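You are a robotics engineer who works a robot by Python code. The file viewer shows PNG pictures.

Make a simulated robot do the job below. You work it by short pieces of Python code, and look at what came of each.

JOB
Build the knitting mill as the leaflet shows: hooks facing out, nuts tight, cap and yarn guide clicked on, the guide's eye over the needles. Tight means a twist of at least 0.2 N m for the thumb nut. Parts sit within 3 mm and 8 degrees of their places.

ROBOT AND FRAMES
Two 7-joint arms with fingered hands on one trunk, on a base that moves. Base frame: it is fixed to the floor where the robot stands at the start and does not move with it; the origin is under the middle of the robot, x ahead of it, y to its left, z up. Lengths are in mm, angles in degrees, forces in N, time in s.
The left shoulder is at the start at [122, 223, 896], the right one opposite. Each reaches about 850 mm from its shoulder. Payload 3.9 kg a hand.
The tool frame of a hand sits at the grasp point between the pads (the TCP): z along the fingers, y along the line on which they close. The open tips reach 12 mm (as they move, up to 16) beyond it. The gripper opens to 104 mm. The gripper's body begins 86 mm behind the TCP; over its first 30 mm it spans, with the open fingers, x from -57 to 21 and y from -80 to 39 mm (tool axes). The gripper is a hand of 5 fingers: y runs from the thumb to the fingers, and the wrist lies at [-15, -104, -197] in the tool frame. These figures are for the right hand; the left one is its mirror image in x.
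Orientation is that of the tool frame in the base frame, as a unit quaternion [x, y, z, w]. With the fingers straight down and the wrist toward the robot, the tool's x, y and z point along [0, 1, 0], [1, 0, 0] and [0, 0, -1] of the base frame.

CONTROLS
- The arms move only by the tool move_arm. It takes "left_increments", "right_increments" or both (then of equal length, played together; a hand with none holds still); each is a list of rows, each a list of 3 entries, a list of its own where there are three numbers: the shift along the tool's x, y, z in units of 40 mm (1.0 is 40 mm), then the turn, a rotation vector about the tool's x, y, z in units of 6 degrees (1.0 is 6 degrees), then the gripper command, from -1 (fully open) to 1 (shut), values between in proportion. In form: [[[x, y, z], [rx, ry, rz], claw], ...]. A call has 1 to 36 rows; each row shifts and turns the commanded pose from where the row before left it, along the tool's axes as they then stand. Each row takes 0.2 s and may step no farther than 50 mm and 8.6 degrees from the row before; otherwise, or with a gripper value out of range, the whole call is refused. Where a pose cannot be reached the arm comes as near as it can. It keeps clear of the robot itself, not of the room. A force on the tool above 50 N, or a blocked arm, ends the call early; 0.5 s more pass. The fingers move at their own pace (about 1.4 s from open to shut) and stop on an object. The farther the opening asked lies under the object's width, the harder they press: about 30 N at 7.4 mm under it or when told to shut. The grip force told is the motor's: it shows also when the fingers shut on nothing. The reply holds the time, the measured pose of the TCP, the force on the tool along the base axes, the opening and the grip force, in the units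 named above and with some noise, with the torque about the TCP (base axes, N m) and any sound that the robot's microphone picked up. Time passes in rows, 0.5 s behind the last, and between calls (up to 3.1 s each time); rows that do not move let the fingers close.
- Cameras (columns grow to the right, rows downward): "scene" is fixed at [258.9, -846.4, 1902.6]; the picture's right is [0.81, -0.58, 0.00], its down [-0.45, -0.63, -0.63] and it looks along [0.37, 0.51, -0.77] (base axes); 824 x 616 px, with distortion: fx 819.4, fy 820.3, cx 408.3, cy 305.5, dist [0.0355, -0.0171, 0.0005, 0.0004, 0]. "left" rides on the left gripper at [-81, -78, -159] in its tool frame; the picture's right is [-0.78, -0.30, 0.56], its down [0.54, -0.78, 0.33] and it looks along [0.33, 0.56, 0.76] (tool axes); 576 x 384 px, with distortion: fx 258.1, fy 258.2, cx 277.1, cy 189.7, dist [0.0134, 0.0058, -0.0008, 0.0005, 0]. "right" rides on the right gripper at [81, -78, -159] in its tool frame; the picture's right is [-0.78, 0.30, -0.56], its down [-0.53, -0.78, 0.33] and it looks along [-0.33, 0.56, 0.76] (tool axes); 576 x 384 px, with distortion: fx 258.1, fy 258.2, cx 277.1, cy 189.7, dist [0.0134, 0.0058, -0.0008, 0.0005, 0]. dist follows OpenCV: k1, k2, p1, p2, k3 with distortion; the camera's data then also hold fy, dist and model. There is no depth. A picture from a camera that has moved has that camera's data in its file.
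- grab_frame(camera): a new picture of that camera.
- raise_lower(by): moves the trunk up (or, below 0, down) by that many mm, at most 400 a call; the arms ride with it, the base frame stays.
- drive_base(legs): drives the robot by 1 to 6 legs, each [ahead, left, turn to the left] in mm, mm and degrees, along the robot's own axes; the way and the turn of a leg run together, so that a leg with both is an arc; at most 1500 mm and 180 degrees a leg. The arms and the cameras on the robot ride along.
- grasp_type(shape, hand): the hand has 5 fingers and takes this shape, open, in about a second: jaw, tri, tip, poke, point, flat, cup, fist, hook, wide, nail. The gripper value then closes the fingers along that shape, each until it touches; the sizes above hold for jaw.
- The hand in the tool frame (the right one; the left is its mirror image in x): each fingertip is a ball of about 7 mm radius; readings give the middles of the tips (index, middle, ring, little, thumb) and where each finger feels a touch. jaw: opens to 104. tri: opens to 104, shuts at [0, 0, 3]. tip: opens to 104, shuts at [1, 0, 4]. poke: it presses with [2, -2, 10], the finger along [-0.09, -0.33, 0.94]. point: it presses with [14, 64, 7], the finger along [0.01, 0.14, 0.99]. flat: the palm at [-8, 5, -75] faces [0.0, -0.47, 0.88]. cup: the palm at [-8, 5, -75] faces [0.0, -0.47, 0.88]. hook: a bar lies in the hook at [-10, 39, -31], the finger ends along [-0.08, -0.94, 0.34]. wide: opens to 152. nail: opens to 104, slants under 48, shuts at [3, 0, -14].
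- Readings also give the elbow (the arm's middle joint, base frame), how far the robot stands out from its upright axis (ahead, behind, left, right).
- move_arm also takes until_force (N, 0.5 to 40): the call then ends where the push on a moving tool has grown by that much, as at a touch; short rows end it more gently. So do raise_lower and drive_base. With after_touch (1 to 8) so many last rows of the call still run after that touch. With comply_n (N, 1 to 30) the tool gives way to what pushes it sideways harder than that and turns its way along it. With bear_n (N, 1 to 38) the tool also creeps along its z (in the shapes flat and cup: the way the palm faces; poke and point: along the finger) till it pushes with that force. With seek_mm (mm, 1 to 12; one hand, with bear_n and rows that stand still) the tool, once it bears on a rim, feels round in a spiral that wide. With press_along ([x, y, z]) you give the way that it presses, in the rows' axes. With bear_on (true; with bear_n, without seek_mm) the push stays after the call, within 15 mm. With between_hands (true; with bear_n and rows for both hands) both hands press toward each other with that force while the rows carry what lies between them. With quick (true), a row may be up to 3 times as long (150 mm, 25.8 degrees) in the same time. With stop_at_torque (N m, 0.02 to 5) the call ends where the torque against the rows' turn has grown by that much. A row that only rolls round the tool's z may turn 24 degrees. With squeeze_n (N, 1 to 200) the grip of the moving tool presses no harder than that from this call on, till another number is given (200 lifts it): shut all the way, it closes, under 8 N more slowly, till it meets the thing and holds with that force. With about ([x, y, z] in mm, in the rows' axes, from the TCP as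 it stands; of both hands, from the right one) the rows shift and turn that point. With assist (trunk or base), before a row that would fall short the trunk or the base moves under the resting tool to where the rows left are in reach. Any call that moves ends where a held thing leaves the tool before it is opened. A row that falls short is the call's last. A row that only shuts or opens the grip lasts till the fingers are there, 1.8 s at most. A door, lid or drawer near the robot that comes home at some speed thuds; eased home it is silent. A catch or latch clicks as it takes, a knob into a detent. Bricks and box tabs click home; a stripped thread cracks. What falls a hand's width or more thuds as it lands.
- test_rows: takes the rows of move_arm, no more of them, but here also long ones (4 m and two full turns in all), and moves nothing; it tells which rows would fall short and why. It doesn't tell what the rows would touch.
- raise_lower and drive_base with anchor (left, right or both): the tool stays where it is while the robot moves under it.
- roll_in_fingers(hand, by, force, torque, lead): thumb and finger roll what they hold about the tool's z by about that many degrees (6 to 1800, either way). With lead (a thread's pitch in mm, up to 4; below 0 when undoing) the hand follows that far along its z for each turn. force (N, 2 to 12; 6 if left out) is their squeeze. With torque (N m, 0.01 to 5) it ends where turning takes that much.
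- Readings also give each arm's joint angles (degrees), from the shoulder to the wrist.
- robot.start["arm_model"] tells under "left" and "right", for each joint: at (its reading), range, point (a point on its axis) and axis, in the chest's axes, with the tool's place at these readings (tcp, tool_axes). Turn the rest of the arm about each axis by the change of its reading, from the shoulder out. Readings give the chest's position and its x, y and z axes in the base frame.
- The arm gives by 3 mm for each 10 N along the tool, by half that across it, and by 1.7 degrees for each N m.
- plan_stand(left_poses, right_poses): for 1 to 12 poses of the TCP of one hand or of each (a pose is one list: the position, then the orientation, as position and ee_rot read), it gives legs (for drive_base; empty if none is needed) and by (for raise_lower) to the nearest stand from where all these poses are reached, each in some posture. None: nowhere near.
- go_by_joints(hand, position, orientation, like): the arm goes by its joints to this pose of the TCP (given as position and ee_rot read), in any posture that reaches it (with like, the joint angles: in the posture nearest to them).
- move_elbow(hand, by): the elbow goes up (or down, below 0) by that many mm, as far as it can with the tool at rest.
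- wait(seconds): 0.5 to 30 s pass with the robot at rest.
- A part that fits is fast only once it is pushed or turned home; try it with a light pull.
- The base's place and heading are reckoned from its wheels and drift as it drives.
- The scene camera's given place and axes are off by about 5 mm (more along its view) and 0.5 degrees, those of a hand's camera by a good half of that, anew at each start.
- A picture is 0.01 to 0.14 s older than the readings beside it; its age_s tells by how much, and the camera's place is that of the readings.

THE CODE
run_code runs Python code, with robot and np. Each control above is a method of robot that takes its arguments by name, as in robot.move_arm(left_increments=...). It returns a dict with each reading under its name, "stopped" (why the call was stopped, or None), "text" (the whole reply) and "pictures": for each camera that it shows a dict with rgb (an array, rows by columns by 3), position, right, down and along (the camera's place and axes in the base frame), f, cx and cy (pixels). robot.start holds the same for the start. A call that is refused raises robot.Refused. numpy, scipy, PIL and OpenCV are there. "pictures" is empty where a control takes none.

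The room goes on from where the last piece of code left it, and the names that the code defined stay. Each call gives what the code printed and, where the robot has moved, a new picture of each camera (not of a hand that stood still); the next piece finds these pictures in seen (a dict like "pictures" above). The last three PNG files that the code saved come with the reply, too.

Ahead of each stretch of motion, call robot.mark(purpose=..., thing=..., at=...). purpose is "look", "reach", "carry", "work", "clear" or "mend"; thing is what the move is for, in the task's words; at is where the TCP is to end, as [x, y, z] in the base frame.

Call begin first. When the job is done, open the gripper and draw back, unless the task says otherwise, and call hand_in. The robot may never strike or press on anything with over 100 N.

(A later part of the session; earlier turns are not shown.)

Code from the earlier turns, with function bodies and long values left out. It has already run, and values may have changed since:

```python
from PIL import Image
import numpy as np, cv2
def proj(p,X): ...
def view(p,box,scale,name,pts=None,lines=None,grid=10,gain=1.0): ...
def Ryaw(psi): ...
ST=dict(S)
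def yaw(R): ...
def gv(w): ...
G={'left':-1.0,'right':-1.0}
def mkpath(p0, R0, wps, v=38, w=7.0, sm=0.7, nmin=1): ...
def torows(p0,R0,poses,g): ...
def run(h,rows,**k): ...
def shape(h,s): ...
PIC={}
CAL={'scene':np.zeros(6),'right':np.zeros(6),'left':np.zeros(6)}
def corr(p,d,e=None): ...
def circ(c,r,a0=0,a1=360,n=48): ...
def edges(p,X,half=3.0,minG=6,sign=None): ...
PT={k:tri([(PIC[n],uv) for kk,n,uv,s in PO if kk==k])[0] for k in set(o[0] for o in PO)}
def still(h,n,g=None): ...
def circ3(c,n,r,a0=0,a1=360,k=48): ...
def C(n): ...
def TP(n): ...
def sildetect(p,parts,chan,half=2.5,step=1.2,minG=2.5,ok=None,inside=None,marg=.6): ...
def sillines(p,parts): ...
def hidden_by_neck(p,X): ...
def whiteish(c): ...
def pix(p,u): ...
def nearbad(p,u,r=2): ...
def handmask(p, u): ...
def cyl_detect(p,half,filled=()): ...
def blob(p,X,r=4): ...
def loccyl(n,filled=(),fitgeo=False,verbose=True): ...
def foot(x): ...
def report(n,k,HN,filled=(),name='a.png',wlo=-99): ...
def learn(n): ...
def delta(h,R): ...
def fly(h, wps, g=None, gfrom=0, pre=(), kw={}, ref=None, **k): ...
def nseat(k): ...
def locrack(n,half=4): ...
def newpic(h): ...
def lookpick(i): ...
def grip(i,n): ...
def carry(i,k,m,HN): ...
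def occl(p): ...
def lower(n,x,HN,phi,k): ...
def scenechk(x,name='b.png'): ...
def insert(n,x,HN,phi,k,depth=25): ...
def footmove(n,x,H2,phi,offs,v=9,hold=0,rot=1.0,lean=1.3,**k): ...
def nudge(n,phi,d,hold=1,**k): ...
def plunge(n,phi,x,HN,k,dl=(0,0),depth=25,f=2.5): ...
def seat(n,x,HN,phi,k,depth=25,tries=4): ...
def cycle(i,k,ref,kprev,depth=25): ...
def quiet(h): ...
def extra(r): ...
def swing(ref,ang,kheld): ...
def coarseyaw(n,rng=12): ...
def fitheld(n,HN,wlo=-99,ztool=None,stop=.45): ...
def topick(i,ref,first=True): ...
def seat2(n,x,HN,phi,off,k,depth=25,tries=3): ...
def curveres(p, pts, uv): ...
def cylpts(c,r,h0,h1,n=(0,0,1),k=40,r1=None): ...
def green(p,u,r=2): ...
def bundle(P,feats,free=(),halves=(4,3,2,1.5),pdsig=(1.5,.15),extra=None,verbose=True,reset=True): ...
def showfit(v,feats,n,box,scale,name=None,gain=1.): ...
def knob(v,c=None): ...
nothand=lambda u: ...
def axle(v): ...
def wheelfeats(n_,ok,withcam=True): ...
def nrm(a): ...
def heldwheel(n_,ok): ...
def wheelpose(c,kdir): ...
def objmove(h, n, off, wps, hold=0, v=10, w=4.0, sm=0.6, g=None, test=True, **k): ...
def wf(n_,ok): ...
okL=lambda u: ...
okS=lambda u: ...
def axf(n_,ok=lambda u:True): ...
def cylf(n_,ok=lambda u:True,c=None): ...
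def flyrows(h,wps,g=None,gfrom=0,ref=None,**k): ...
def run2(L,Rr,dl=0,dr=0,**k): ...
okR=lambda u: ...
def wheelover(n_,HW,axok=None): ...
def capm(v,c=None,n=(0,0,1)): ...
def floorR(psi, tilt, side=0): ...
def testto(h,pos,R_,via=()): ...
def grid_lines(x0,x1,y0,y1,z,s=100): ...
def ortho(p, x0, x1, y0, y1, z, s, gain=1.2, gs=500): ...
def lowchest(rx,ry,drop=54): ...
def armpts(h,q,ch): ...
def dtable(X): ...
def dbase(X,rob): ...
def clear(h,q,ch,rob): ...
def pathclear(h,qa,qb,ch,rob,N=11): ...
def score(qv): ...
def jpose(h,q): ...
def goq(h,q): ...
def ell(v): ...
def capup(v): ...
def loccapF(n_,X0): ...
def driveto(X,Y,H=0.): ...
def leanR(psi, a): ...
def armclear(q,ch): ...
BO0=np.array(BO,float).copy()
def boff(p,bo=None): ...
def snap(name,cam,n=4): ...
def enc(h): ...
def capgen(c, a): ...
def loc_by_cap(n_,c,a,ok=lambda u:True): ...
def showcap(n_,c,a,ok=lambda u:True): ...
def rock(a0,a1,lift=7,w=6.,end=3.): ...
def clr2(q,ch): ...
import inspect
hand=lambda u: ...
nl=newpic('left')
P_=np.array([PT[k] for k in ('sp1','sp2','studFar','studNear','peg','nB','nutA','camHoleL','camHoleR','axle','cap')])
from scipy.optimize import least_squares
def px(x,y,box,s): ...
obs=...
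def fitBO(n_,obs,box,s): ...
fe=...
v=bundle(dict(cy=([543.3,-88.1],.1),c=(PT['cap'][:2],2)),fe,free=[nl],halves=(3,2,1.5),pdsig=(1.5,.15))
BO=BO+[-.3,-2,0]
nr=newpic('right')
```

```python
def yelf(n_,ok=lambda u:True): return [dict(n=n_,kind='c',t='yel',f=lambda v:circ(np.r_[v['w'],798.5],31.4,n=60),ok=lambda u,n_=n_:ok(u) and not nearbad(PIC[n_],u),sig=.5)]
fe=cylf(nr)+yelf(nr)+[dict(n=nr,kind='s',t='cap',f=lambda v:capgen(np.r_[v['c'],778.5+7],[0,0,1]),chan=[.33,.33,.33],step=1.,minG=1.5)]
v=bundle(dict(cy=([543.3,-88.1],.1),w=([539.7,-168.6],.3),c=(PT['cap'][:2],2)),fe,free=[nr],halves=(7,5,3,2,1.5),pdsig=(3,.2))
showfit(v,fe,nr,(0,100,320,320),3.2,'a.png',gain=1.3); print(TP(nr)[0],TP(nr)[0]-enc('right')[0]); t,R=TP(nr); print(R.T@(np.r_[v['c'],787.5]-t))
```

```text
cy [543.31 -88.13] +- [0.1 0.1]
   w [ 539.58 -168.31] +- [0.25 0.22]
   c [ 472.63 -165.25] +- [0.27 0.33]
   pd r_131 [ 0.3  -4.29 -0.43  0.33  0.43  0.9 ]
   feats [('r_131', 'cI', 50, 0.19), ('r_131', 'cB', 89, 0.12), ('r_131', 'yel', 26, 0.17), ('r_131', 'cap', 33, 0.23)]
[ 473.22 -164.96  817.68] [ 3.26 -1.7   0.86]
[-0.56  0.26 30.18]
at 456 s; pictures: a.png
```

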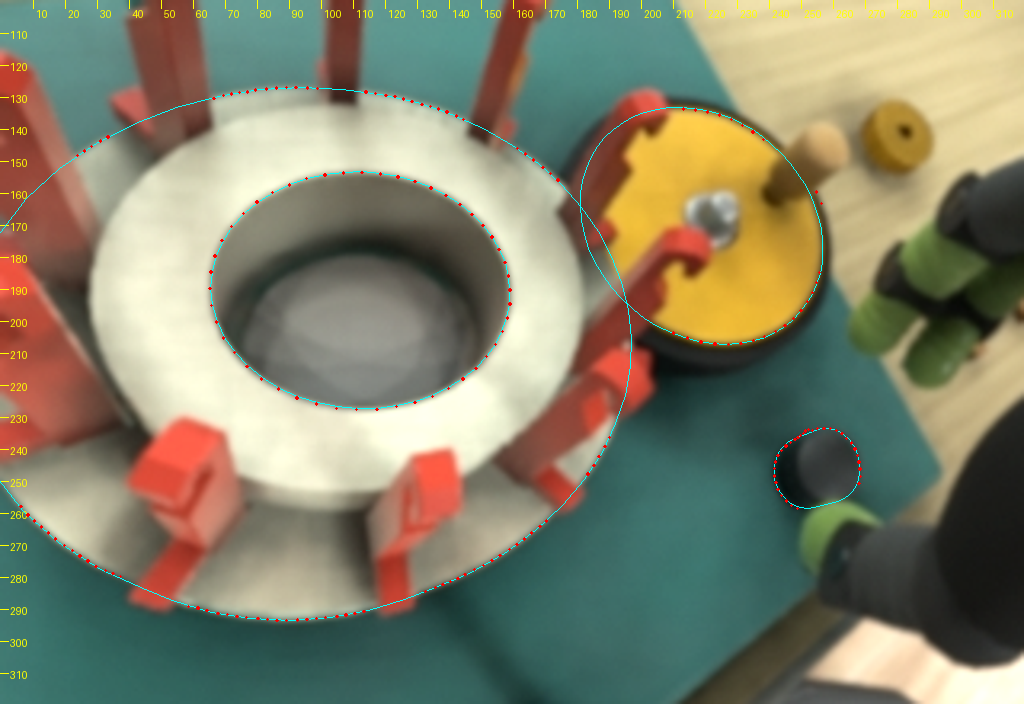

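```python
PT['cap']=np.r_[v['c'],792.5]; learn(nr)
robot.mark(purpose='reach',thing='cap',at=[470,-167,791])
R=TP(nr)[1]; Rg=Ryaw(yaw(R))
r=objmove('right',nr,[.3,1,3.5],[(np.r_[v['c'],800],Rg,10),(np.r_[v['c'],788.2],Rg,6)],hold=1,g=gv(29))
nr=newpic('right')
fe=cylf(nr)+yelf(nr)+[dict(n=nr,kind='s',t='cap',f=lambda v:capgen(PT['cap']-[0,0,7],[0,0,1]),chan=[.33,.33,.33],step=1.,minG=1.5)]
v2=bundle(dict(cy=([543.3,-88.1],.1),w=([539.6,-168.4],.3)),fe,free=[nr],halves=(7,5,3,2,1.5),pdsig=(3,.3))
showfit(v2,fe,nr,(120,100,340,320),4,'a.png',gain=1.3); t,R=TP(nr); print(t,t-enc('right')[0],R.T@(PT['cap']-[0,0,4.5]-t),ST['right_fingertips'])
```

```text
right [ 469.46 -166.8   790.35] yaw -60.6 F [0.5, -0.6, 0.2] w 31.2 grip 0.1 q [142  -6 -99  95 -78 110 -26] 
   cy [543.29 -88.11] +- [0.09 0.09]
   w [ 539.54 -170.02] +- [0.15 0.21]
   pd r_132 [ 1.21 -4.46 -0.42  0.43  0.73  1.26]
   feats [('r_132', 'cI', 50, 0.17), ('r_132', 'cB', 111, 0.17), ('r_132', 'yel', 27, 0.63), ('r_132', 'cap', 19, 0.14)]
[ 472.98 -164.74  791.67] [ 3.52 -1.61  1.65] [-0.56  0.29  3.67] [[9.3, 21.8, 3.3], [-8.7, 22.2, 4.6], [-24.9, -7.0, -55.7], [-36.5, -7.0, -61.3], [-0.1, -23.0, 3.3]]
at 458 s; pictures: scene, right, a.png
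```

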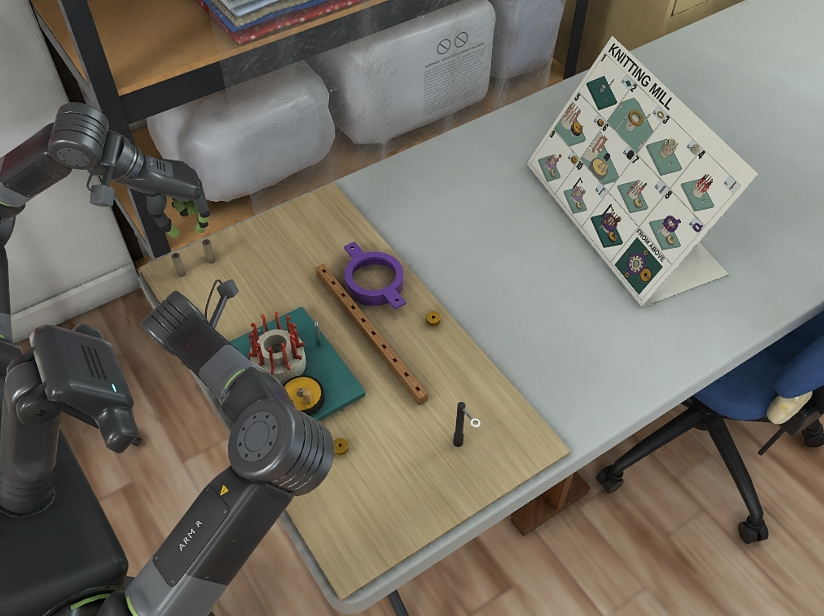

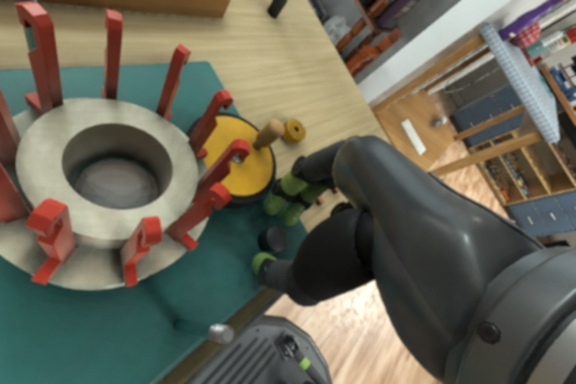

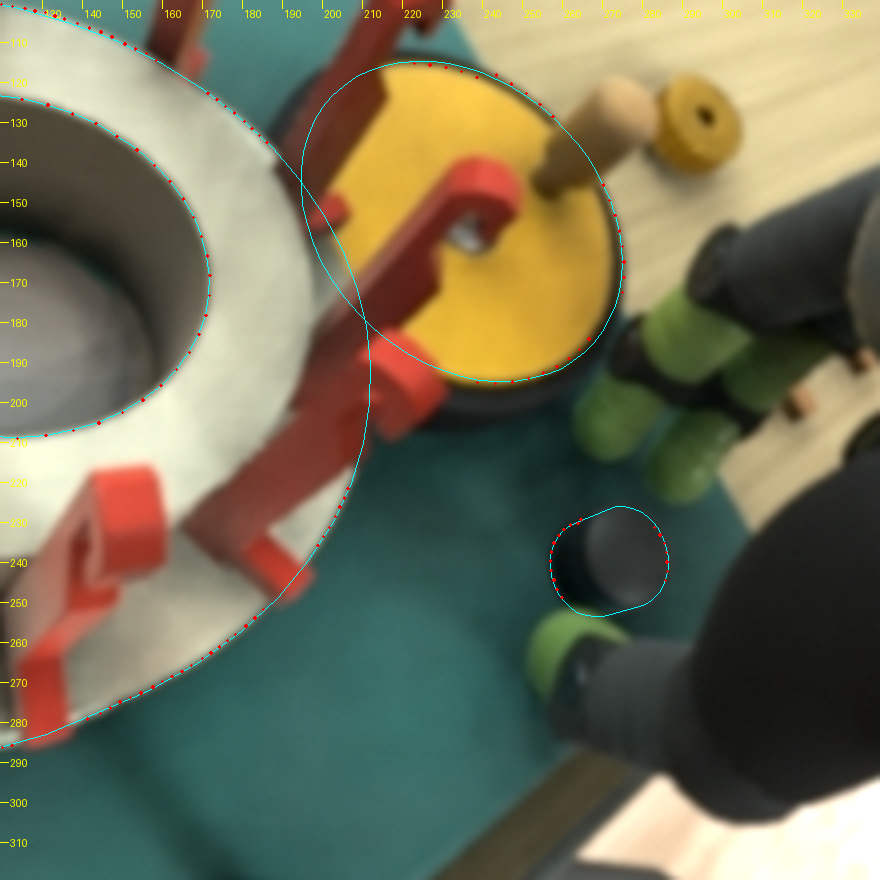

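```python
robot.mark(purpose='reach',thing='cap',at=[470,-167,790])
r=run('right',still('right',1,1.0)+still('right',2,1.0),squeeze_n=5)
print(ST['right_fingertips'])
nr=newpic('right'); view(PIC[nr],(220,170,330,290),7,'a.png',gain=1.8)
```

```text
right [ 469.58 -166.53  790.36] yaw -60.6 F [0.0, -0.1, -0.1] w 11.7 grip 3.4 q [ 142   -6 -100   95  -78  110  -26] 
  >> left_mean force: [-0.1, 0.13, -0.02] | right_mean force: [-0.3, -0.03, 0.54] | right_touch: [[2.7, 4.0, 3.3], [-7.7, 9.4, 3.7], -, -, [-1.6, -9.1, 4.4]]
[[8.3, 7.5, 2.7], [-9.3, 13.5, 3.6], [-25.1, -6.8, -59.0], [-36.2, -7.7, -65.1], [0.7, -14.6, 2.6]]
at 460 s; pictures: scene, right, a.png
```

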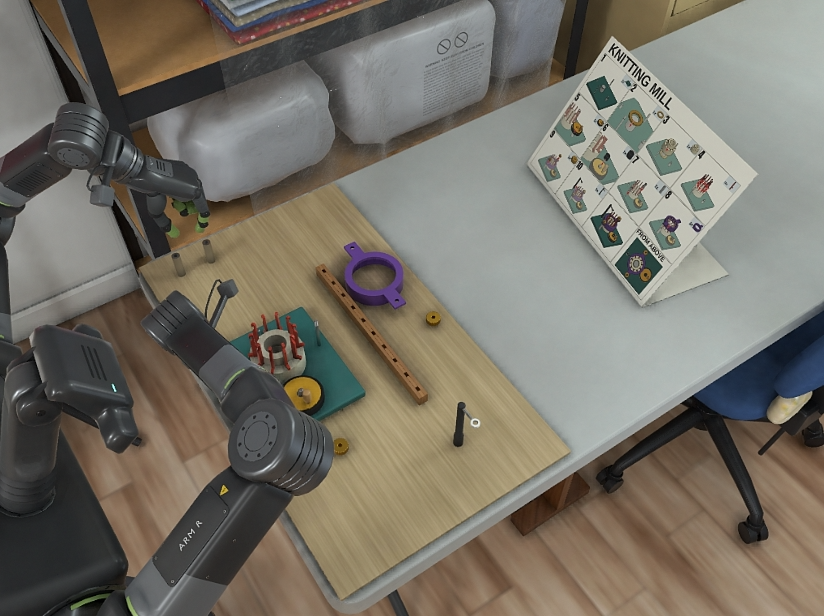

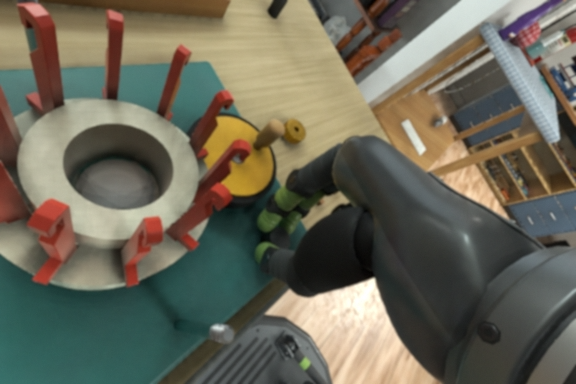

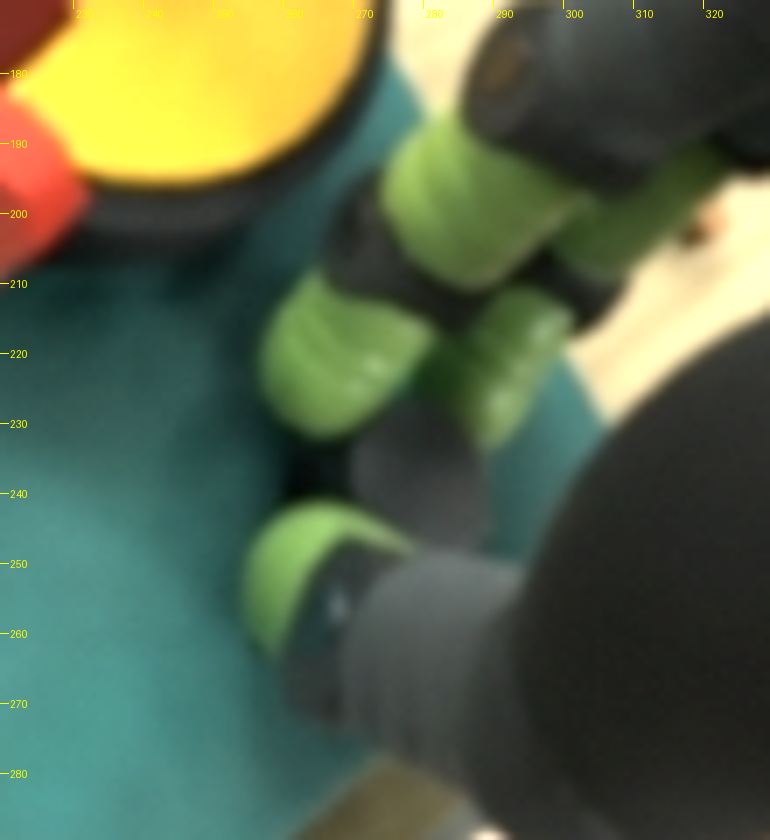

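```python
T_=np.array([x for x in ST['right_touch'] if x is not None]); A=np.c_[2*T_[:,:2],np.ones(3)]; s_=np.linalg.solve(A,(T_[:,:2]**2).sum(1)); print(s_[:2],np.sqrt(s_[2]+s_[0]**2+s_[1]**2))
CAPO=np.array([-4.,-.5,13.2])   # middle of the cap's underside in the tool
AX=np.array([539.6,-168.5])
Rp=Ryaw(10); tp=np.r_[AX,816]-Rp@CAPO
robot.mark(purpose='carry',thing='cap',at=tp.round().tolist())
t=TP(nr)[0]+[3,2,0]; t=np.array([473,-164.7,791.7])
r=fly('right',[(t+[0,0,14],Ryaw(-60),9),(np.array([486,-166,845.]),Ryaw(-32)),(np.array([tp[0]-8,tp[1],849.]),Ryaw(6)),(tp+[0,0,8],Rp,14),(tp,Rp,8)],v=22,w=6)
nr=newpic('right'); print(nr, ST['right_fingertips'])
view(PIC[nr],(200,160,330,300),6,'a.png',gain=1.5)
```

```text
[-6.16 -0.35] 9.868683061520356
right [ 538.24 -165.15  830.07] yaw 9.2 F [1.5, -0.5, -0.1] w 10.7 grip 4.2 q [ 139   15  -93  106 -102   81  -96] 
  >> right_touch: [[2.9, 4.0, 3.9], [-8.8, 8.7, 3.9], -, -, [-2.3, -9.3, 4.2]]
r_134 [[8.4, 6.3, 4.0], [-8.1, 14.3, 3.8], [-25.2, -5.0, -61.9], [-36.3, -6.7, -67.6], [2.1, -13.7, 3.6]]
at 464 s; pictures: scene, right, a.png
```

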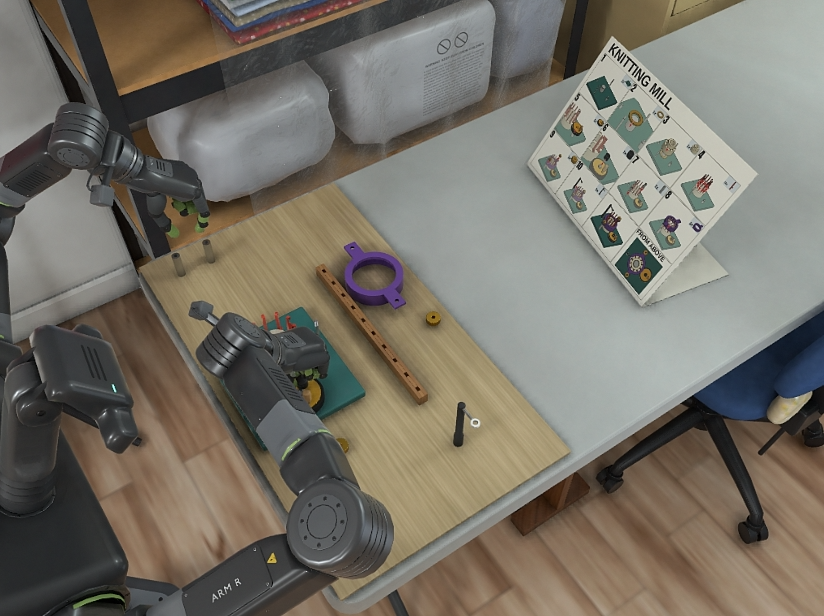

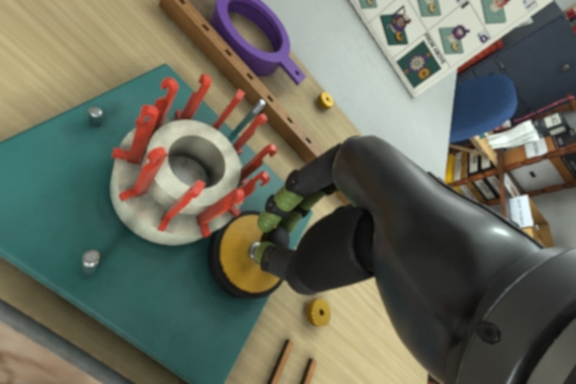

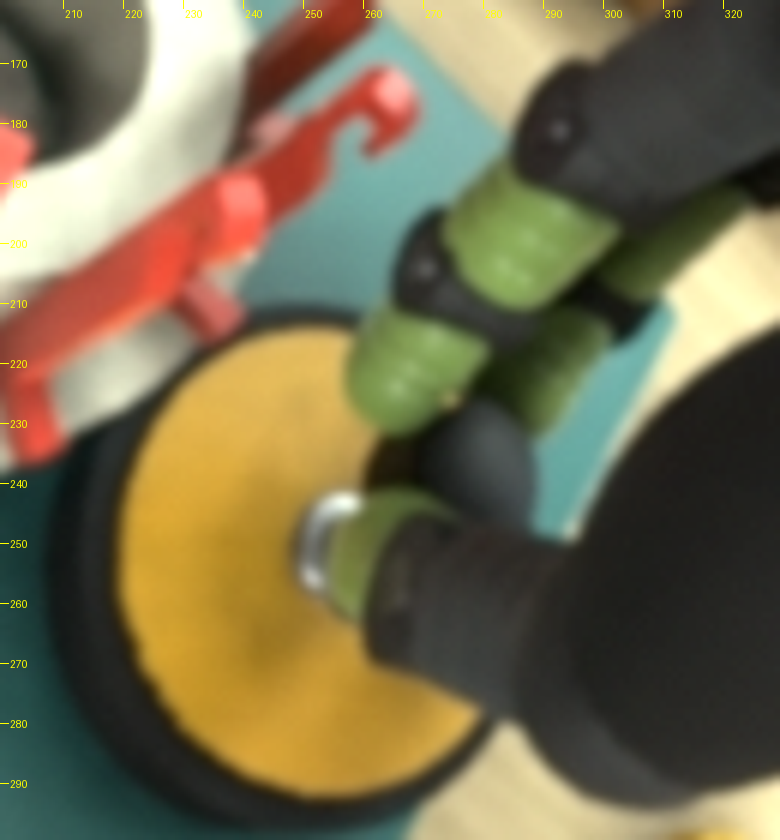

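```python
hand=lambda u: u[0]<256 or (u[1]>278 and u[0]<283)
fe=cylf(nr)+yelf(nr,hand)
v=bundle(dict(cy=([543.3,-88.1],.1),w=([539.6,-168.4],.3)),fe,free=[nr],halves=(7,5,3,2,1.5),pdsig=(3,.3))
t,R=TP(nr); print(t,t-enc('right')[0],yaw(R),R[:,2])
okc=lambda u:(u[0]<264 and 233<u[1]<241) or (u[0]>286 and 233<u[1]<249)
fc=[dict(n=nr,kind='s',t='cap',f=lambda v:capgen(t+R@np.r_[v['o'],6.2],-R[:,2]),chan=[.33,.33,.33],step=.7,minG=2,ok=okc)]
vc=bundle(dict(o=([-5.5,-.5],1.)),fc,halves=(3,2,1.5))
im=showfit(vc,fc,nr,(235,205,305,275),8,None,gain=1.5); im2=showfit(v,fe,nr,(100,100,320,320),2.55,None); 
W=Image.new('RGB',(1125,562)); W.paste(im,(0,0)); W.paste(im2,(562,0)); W.save('a.png')
print('underside',t+R@np.r_[vc['o'],13.2], 'axle',v['w'])
```

```text
cy [543.32 -88.08] +- [0.1 0.1]
   w [ 539.4  -168.54] +- [0.29 0.16]
   pd r_134 [ 5.43 -3.38  2.11  0.66  0.58  1.  ]
   feats [('r_134', 'cI', 41, 0.08), ('r_134', 'cB', 72, 0.09), ('r_134', 'yel', 34, 0.19)]
[ 542.53 -164.55  831.49] [ 4.2  -3.91  1.45] 10.353039386037349 [-0.02 -0.01 -1.  ]
   o [-2.88  1.18] +- [0.1  0.27]
   feats [('r_134', 'cap', 19, 0.15)]
underside [ 543.97 -167.33  818.29] axle [ 539.4  -168.54]
at 464 s; pictures: a.png
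```

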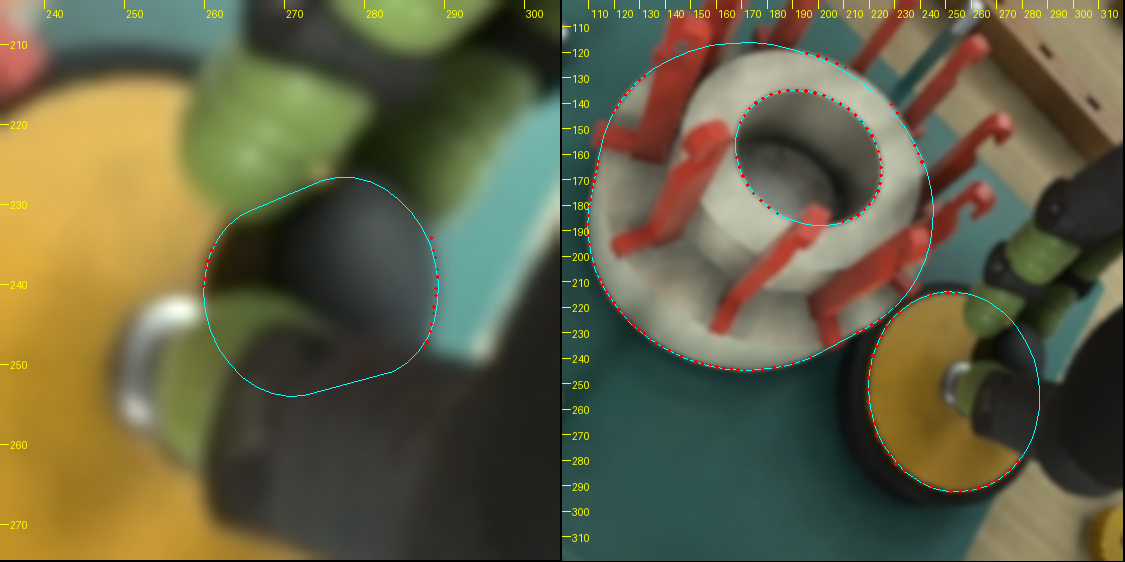

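```python
learn(nr); CAPO=np.r_[vc['o'],13.2]; AX=np.array([539.5,-168.5])
robot.mark(purpose='carry',thing='cap',at=[534,-166,823])
Rp=Ryaw(10)
r=objmove('right',nr,CAPO,[(np.r_[AX,814],Rp,5),(np.r_[AX,810.5],Rp,4)],hold=1)
def loccap():
    global nr,v,vc,t,R
    nr=newpic('right'); hand=lambda u: u[0]<256 or (u[1]>278 and u[0]<283)
    fe=cylf(nr)+yelf(nr,hand)
    v=bundle(dict(cy=([543.3,-88.1],.1),w=([539.5,-168.5],.3)),fe,free=[nr],halves=(7,5,3,2,1.5),pdsig=(3,.3))
    t,R=TP(nr); print(t,t-enc('right')[0],yaw(R),R[:,2])
    fc=[dict(n=nr,kind='s',t='cap',f=lambda v:capgen(t+R@np.r_[v['o'],6.2],-R[:,2]),chan=[.33,.33,.33],step=.7,minG=2,ok=okc)]
    vc=bundle(dict(o=(CAPO[:2],1.)),fc,halves=(3,2,1.5))
    im=showfit(vc,fc,nr,(235,205,305,275),8,None,gain=1.5); im2=showfit(v,fe,nr,(100,100,320,320),2.55,None)
    W=Image.new('RGB',(1125,562)); W.paste(im,(0,0)); W.paste(im2,(562,0)); W.save('a.png')
    print('underside',t+R@np.r_[vc['o'],13.2], 'axle',v['w'])
loccap()
```

```text
right [ 534.62 -165.72  822.4 ] yaw 9.3 F [-0.1, -0.4, 1.1] w 11.3 grip 5.2 q [ 138   15  -94  109 -104   80  -94] 
  >> right_touch: [[3.3, 4.3, 3.5], [-7.9, 8.9, 4.0], -, -, [-2.1, -8.7, 2.8]]
   cy [543.31 -88.09] +- [0.1  0.09]
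   w [ 539.32 -168.71] +- [0.28 0.15]
   pd r_135 [ 5.23 -2.64  1.74  0.63  0.45  0.86]
   feats [('r_135', 'cI', 38, 0.09), ('r_135', 'cB', 68, 0.1), ('r_135', 'yel', 32, 0.18)]
[ 538.32 -165.61  823.99] [ 4.   -3.95  1.69] 10.343041942640278 [ 0. -0. -1.]
   o [-3.26  0.75] +- [0.09 0.28]
   feats [('r_135', 'cap', 19, 0.14)]
underside [ 539.69 -168.69  810.8 ] axle [ 539.32 -168.71]
at 465 s; pictures: scene, right, a.png
```

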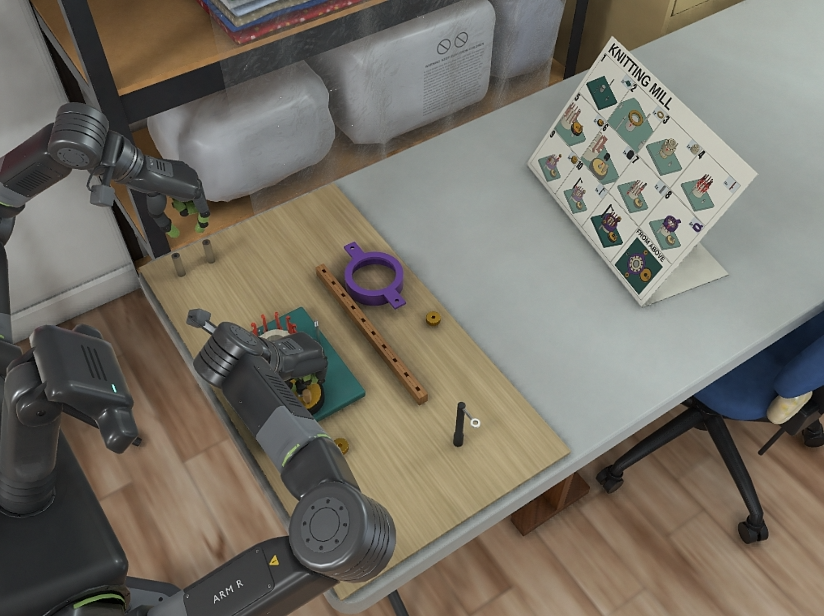

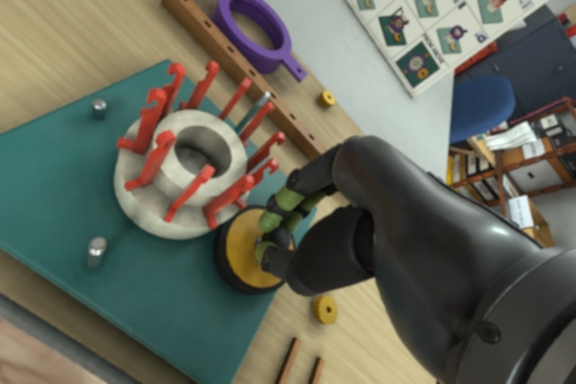

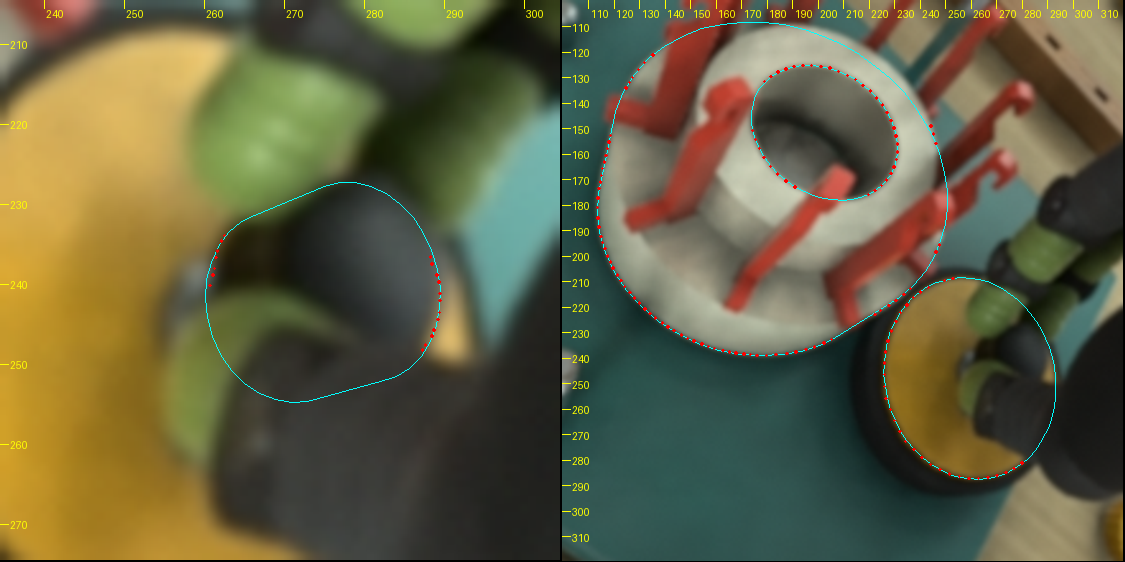

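```python
robot.mark(purpose='carry',thing='cap',at=[534,-166,812])
z0=enc('right')[0][2]; t,R=enc('right')
r=run('right',torows(t,R,[(t+[0,0,-d],R) for d in (2,4,6,8,10)],G['right'])+still('right',1),until_force=3)
print('sunk',z0-enc('right')[0][2]); loccap()
```

```text
right [ 532.03 -164.27  813.02] yaw 9.2 F [-0.8, -0.2, 0.6] w 11.4 grip 4.8 q [ 138   15  -94  109 -105   80  -93] 
  >> right_touch: [[3.8, 4.0, 4.2], [-7.4, 8.7, 4.4], -, -, [-2.9, -8.7, 3.5]]
sunk 8.942677693481755
   cy [543.31 -88.08] +- [0.1 0.1]
   w [ 539.33 -168.66] +- [0.24 0.16]
   pd r_136 [ 7.13 -3.05  2.42  0.55  0.6   0.99]
   feats [('r_136', 'cI', 37, 0.08), ('r_136', 'cB', 72, 0.14), ('r_136', 'yel', 28, 0.26)]
[ 537.2  -164.98  815.11] [ 4.18 -4.38  1.75] 10.40376929390372 [ 0. -0. -1.]
   o [-3.65  2.  ] +- [0.09 0.24]
   feats [('r_136', 'cap', 19, 0.07)]
underside [ 539.85 -168.22  801.92] axle [ 539.33 -168.66]
at 466 s; pictures: scene, right, a.png
```

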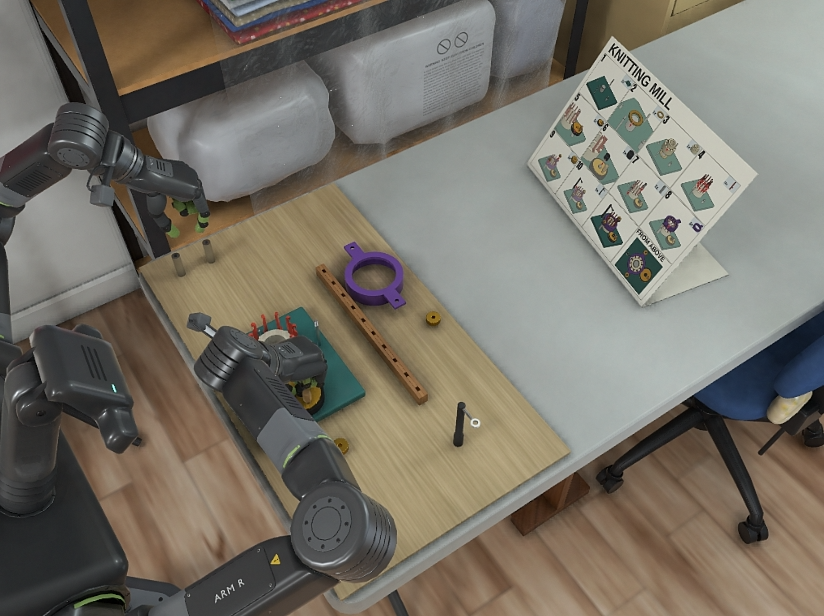

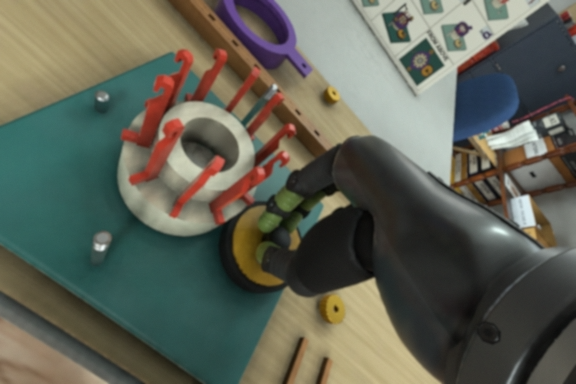

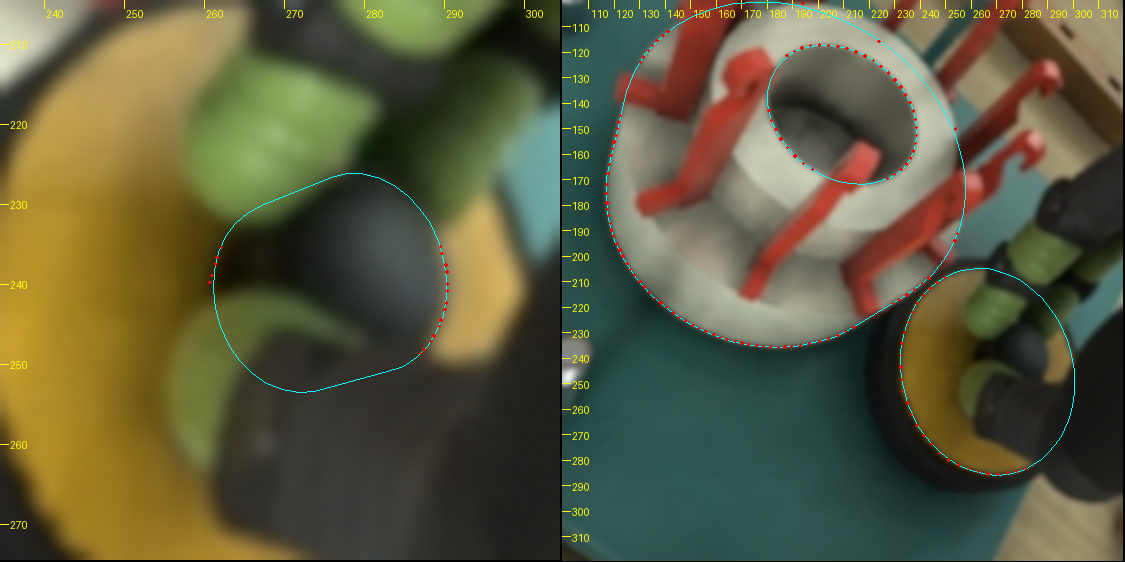

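```python
robot.mark(purpose='work',thing='cap',at=[532,-164,810])
z0=enc('right')[0][2]
r=run('right',still('right',9),bear_n=12,squeeze_n=14)
print('sunk',z0-enc('right')[0][2]); print(r['text']); loccap()
```

```text
right [ 533.33 -163.51  808.05] yaw 9.4 F [-2.9, 1.8, 11.3] w 10.3 grip 14.1 q [ 137   15  -95  110 -106   80  -92] 
  >> left_mean force: [0.22, 0.01, 0.03] | right_mean force: [-1.78, 1.73, 8.55] | right_touch: [[1.2, 1.9, -0.8], [-10.0, 8.9, 2.9], -, -, [-0.6, -9.2, 3.9]]
sunk 5.884831850766886
time: 468.4
left_position: [506.8, 99.9, 963.2]
left_ee_rot: [0.823, 0.567, 0.001, 0.0]
left_wrist_force: [0.6, 0.1, -1.1]
left_mean force: [0.22, 0.01, 0.03]
left_wrist_torque: [-0.02, 0.02, 0.0]
left_gripper_width: 23.2
left_finger_force: 0.1
left_shape: tip
left_fingertips: [[-1.3, 19.0, 3.3], [9.0, -2.5, -47.4], [25.0, -7.3, -54.7], [36.1, -8.6, -61.7], [-0.1, -20.5, 4.0]]
left_joint angles: [144.0, 69.8, -75.2, 106.7, 100.7, -93.4, 22.0]
left_elbow: [245.5, 314.4, 972.1]
right_position: [533.1, -162.9, 806.9]
right_ee_rot: [0.647, 0.763, 0.011, 0.005]
right_wrist_force: [-2.9, 1.8, 11.3]
right_mean force: [-1.78, 1.73, 8.55]
right_wrist_torque: [-0.01, 0.01, 0.04]
right_gripper_width: 10.3
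right_finger_force: 14.1
right_shape: tri
right_fingertips: [[7.0, 1.7, 2.5], [-9.0, 12.9, 3.5], [-24.3, -4.0, -64.5], [-37.0, -4.1, -70.4], [0.2, -10.8, 1.0]]
right_touch: [[1.2, 1.9, -0.8], [-10.0, 8.9, 2.9], -, -, [-0.6, -9.2, 3.9]]
right_joint angles: [137.0, 15.1, -95.0, 109.5, -106.4, 79.7, -92.4]
right_elbow: [416.5, -501.9, 1025.2]
right joints allow a turn about the tool's z of: [110.0, -60.0]
trunk travel left (down, up): [-53.0, 339.0]
robot x, y, heading: [3.3, -206.6, -1.2]
stands out: [583.0, 457.0, 596.0, 343.0]
chest position: [90.1, -203.6, 913.1]
chest axes: [[0.9188, -0.02, -0.3942], [0.0209, 0.9998, -0.0019], [0.3942, -0.0065, 0.919]]
   cy [543.31 -88.08] +- [0.1 0.1]
   w [ 539.42 -168.73] +- [0.24 0.16]
   pd r_137 [ 5.5  -1.74  1.51  0.36  0.38  0.93]
   feats [('r_137', 'cI', 37, 0.12), ('r_137', 'cB', 72, 0.14), ('r_137', 'yel', 27, 0.26)]
[ 537.17 -163.79  809.94] [ 3.62 -4.98  2.47] 10.654097515356252 [ 0.01  0.   -1.  ]
   o [-8.45 -5.33] +- [0.6  0.43]
   feats [('r_137', 'cap', 7, 0.47)]
underside [ 533.61 -173.03  796.68] axle [ 539.42 -168.73]
at 468 s; pictures: scene, right, a.png
```

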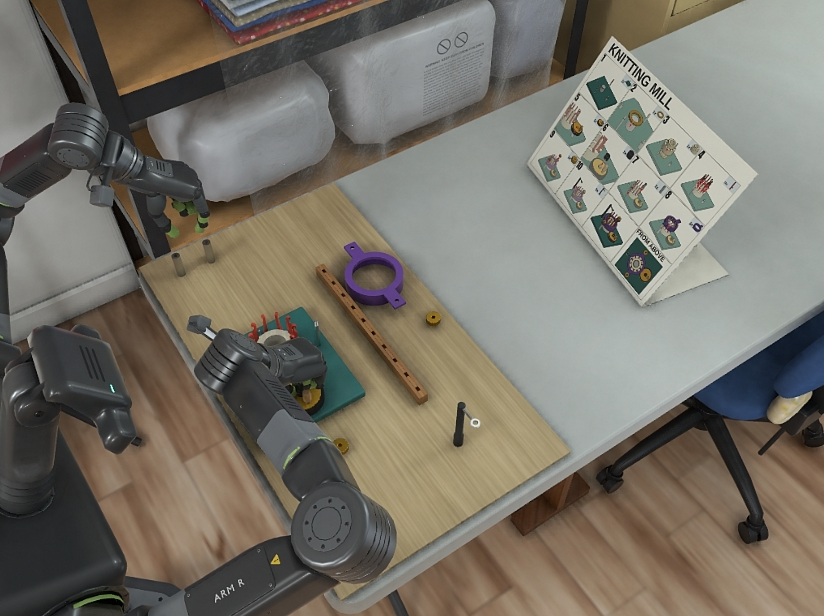

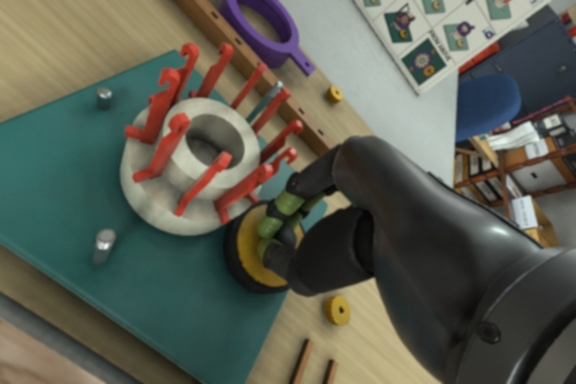

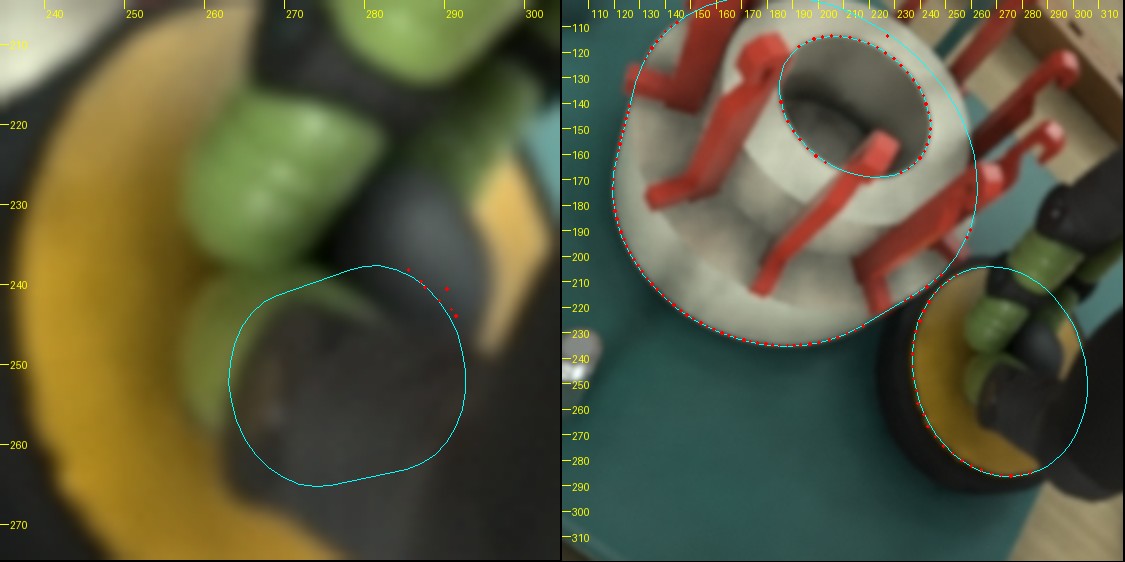

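```python
robot.mark(purpose='work',thing='cap',at=[535,-166,842])
t,R=enc('right')
rows=torows(t,R,[(t+[0,0,1.5],R)],1.0)+still('right',1,gv(26))
t1=t+[0,0,1.5]
rows+=torows(t1,R,mkpath(t1,R,[(t1+[0,0,33],R)],v=12),gv(26))
r=run('right',rows)
nr=newpic('right')
def capfit(n_,hand,okc_,z0=815.9,box=(200,190,310,300)):
    global v,t,R
    fe=cylf(n_)+yelf(n_,hand)+[dict(n=n_,kind='s',t='cap',f=lambda v:capgen(np.r_[v['w'],v['z']-7],[0,0,1]),chan=[.33,.33,.33],step=.7,minG=2,ok=okc_)]
    v=bundle(dict(cy=([543.3,-88.1],.1),w=([539.4,-168.6],.2),z=(z0,3)),fe,free=[n_],halves=(7,5,3,2,1.5),pdsig=(3,.3))
    t,R=TP(n_); print(t,t-enc('right')[0],yaw(R),R[:,2]); return showfit(v,fe,n_,box,7,'a.png',gain=1.4)
view(PIC[nr],(200,190,310,300),7,'a.png',gain=1.4)
```

```text
right [ 535.49 -163.56  836.12] yaw 9.3 F [0.8, 0.1, -0.9] w 24.8 grip 0.2 q [ 139   15  -92  107 -103   82  -95]
at 471 s; pictures: scene, right, a.png
```

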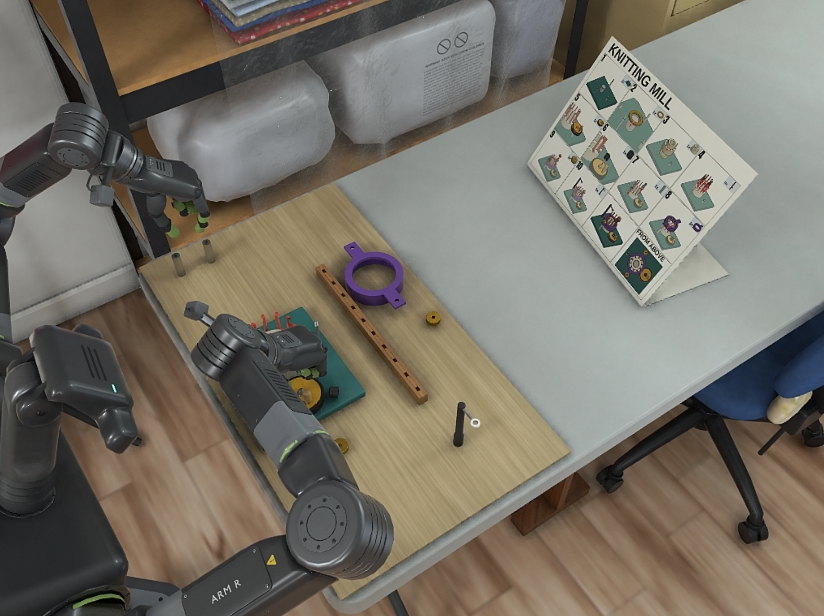

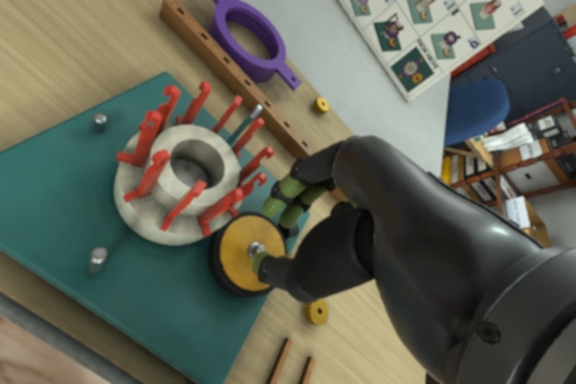

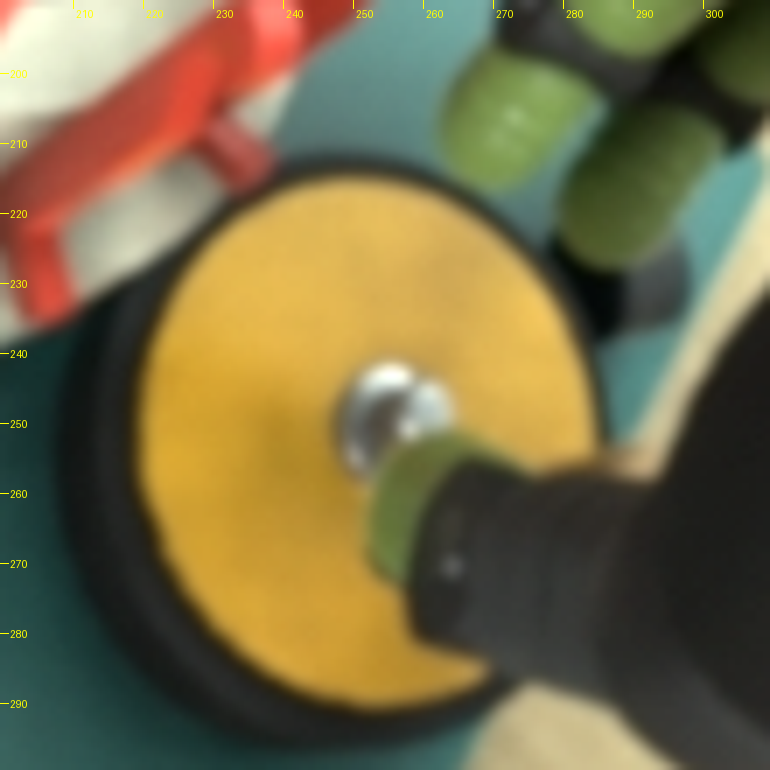

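```python
s=snap('s_138','scene',6); nl=newpic('left')
im1=view(s,(295,360,375,430),7,None,gain=1.6); im2=view(PIC[nr],(262,200,318,256),9,None,gain=2.2)
W=Image.new('RGB',(1070,505)); W.paste(im1,(0,0)); W.paste(im2,(565,0)); W.save('a.png')
Image.fromarray(PIC[nl]['rgb']).crop((340,0,576,200)).resize((944,800),Image.BICUBIC).save('b.png')
print(r['text'][:1500])
```

```text
time: 471.1
left_position: [507.0, 99.8, 963.7]
left_ee_rot: [0.823, 0.567, 0.001, 0.0]
left_wrist_force: [0.1, -0.5, -0.5]
left_wrist_torque: [0.01, 0.02, 0.01]
left_gripper_width: 23.2
left_finger_force: 0.1
left_shape: tip
left_fingertips: [[-1.3, 19.0, 3.3], [9.0, -2.5, -47.4], [25.0, -7.3, -54.7], [36.1, -8.6, -61.7], [-0.1, -20.5, 4.0]]
left_joint angles: [144.2, 69.8, -75.1, 106.8, 100.8, -93.5, 22.1]
left_elbow: [245.2, 316.1, 971.7]
right_position: [535.4, -164.2, 837.3]
right_ee_rot: [0.648, 0.762, 0.009, 0.004]
right_wrist_force: [0.8, 0.1, -0.9]
right_wrist_torque: [0.02, 0.06, -0.04]
right_gripper_width: 24.8
right_finger_force: 0.2
right_shape: tri
right_fingertips: [[8.8, 20.5, 3.9], [-8.1, 20.1, 3.7], [-24.3, -6.2, -55.4], [-37.2, -8.4, -61.8], [-0.9, -21.8, 3.7]]
right_joint angles: [139.4, 15.0, -92.4, 107.1, -102.7, 81.5, -95.4]
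right_elbow: [406.5, -500.4, 1040.7]
right joints allow a turn about the tool's z of: [100.0, -60.0]
trunk travel left (down, up): [-53.0, 339.0]
robot x, y, heading: [3.3, -206.6, -1.2]
stands out: [590.0, 456.0, 596.0, 340.0]
chest position: [90.6, -203.7, 915.0]
chest axes: [[0.9181, -0.0199, -0.3957], [0.0209, 0.9998, -0.0017], [0.3957, -0.0067, 0.9184]]
at 471 s; pictures: a.png, b.png
```

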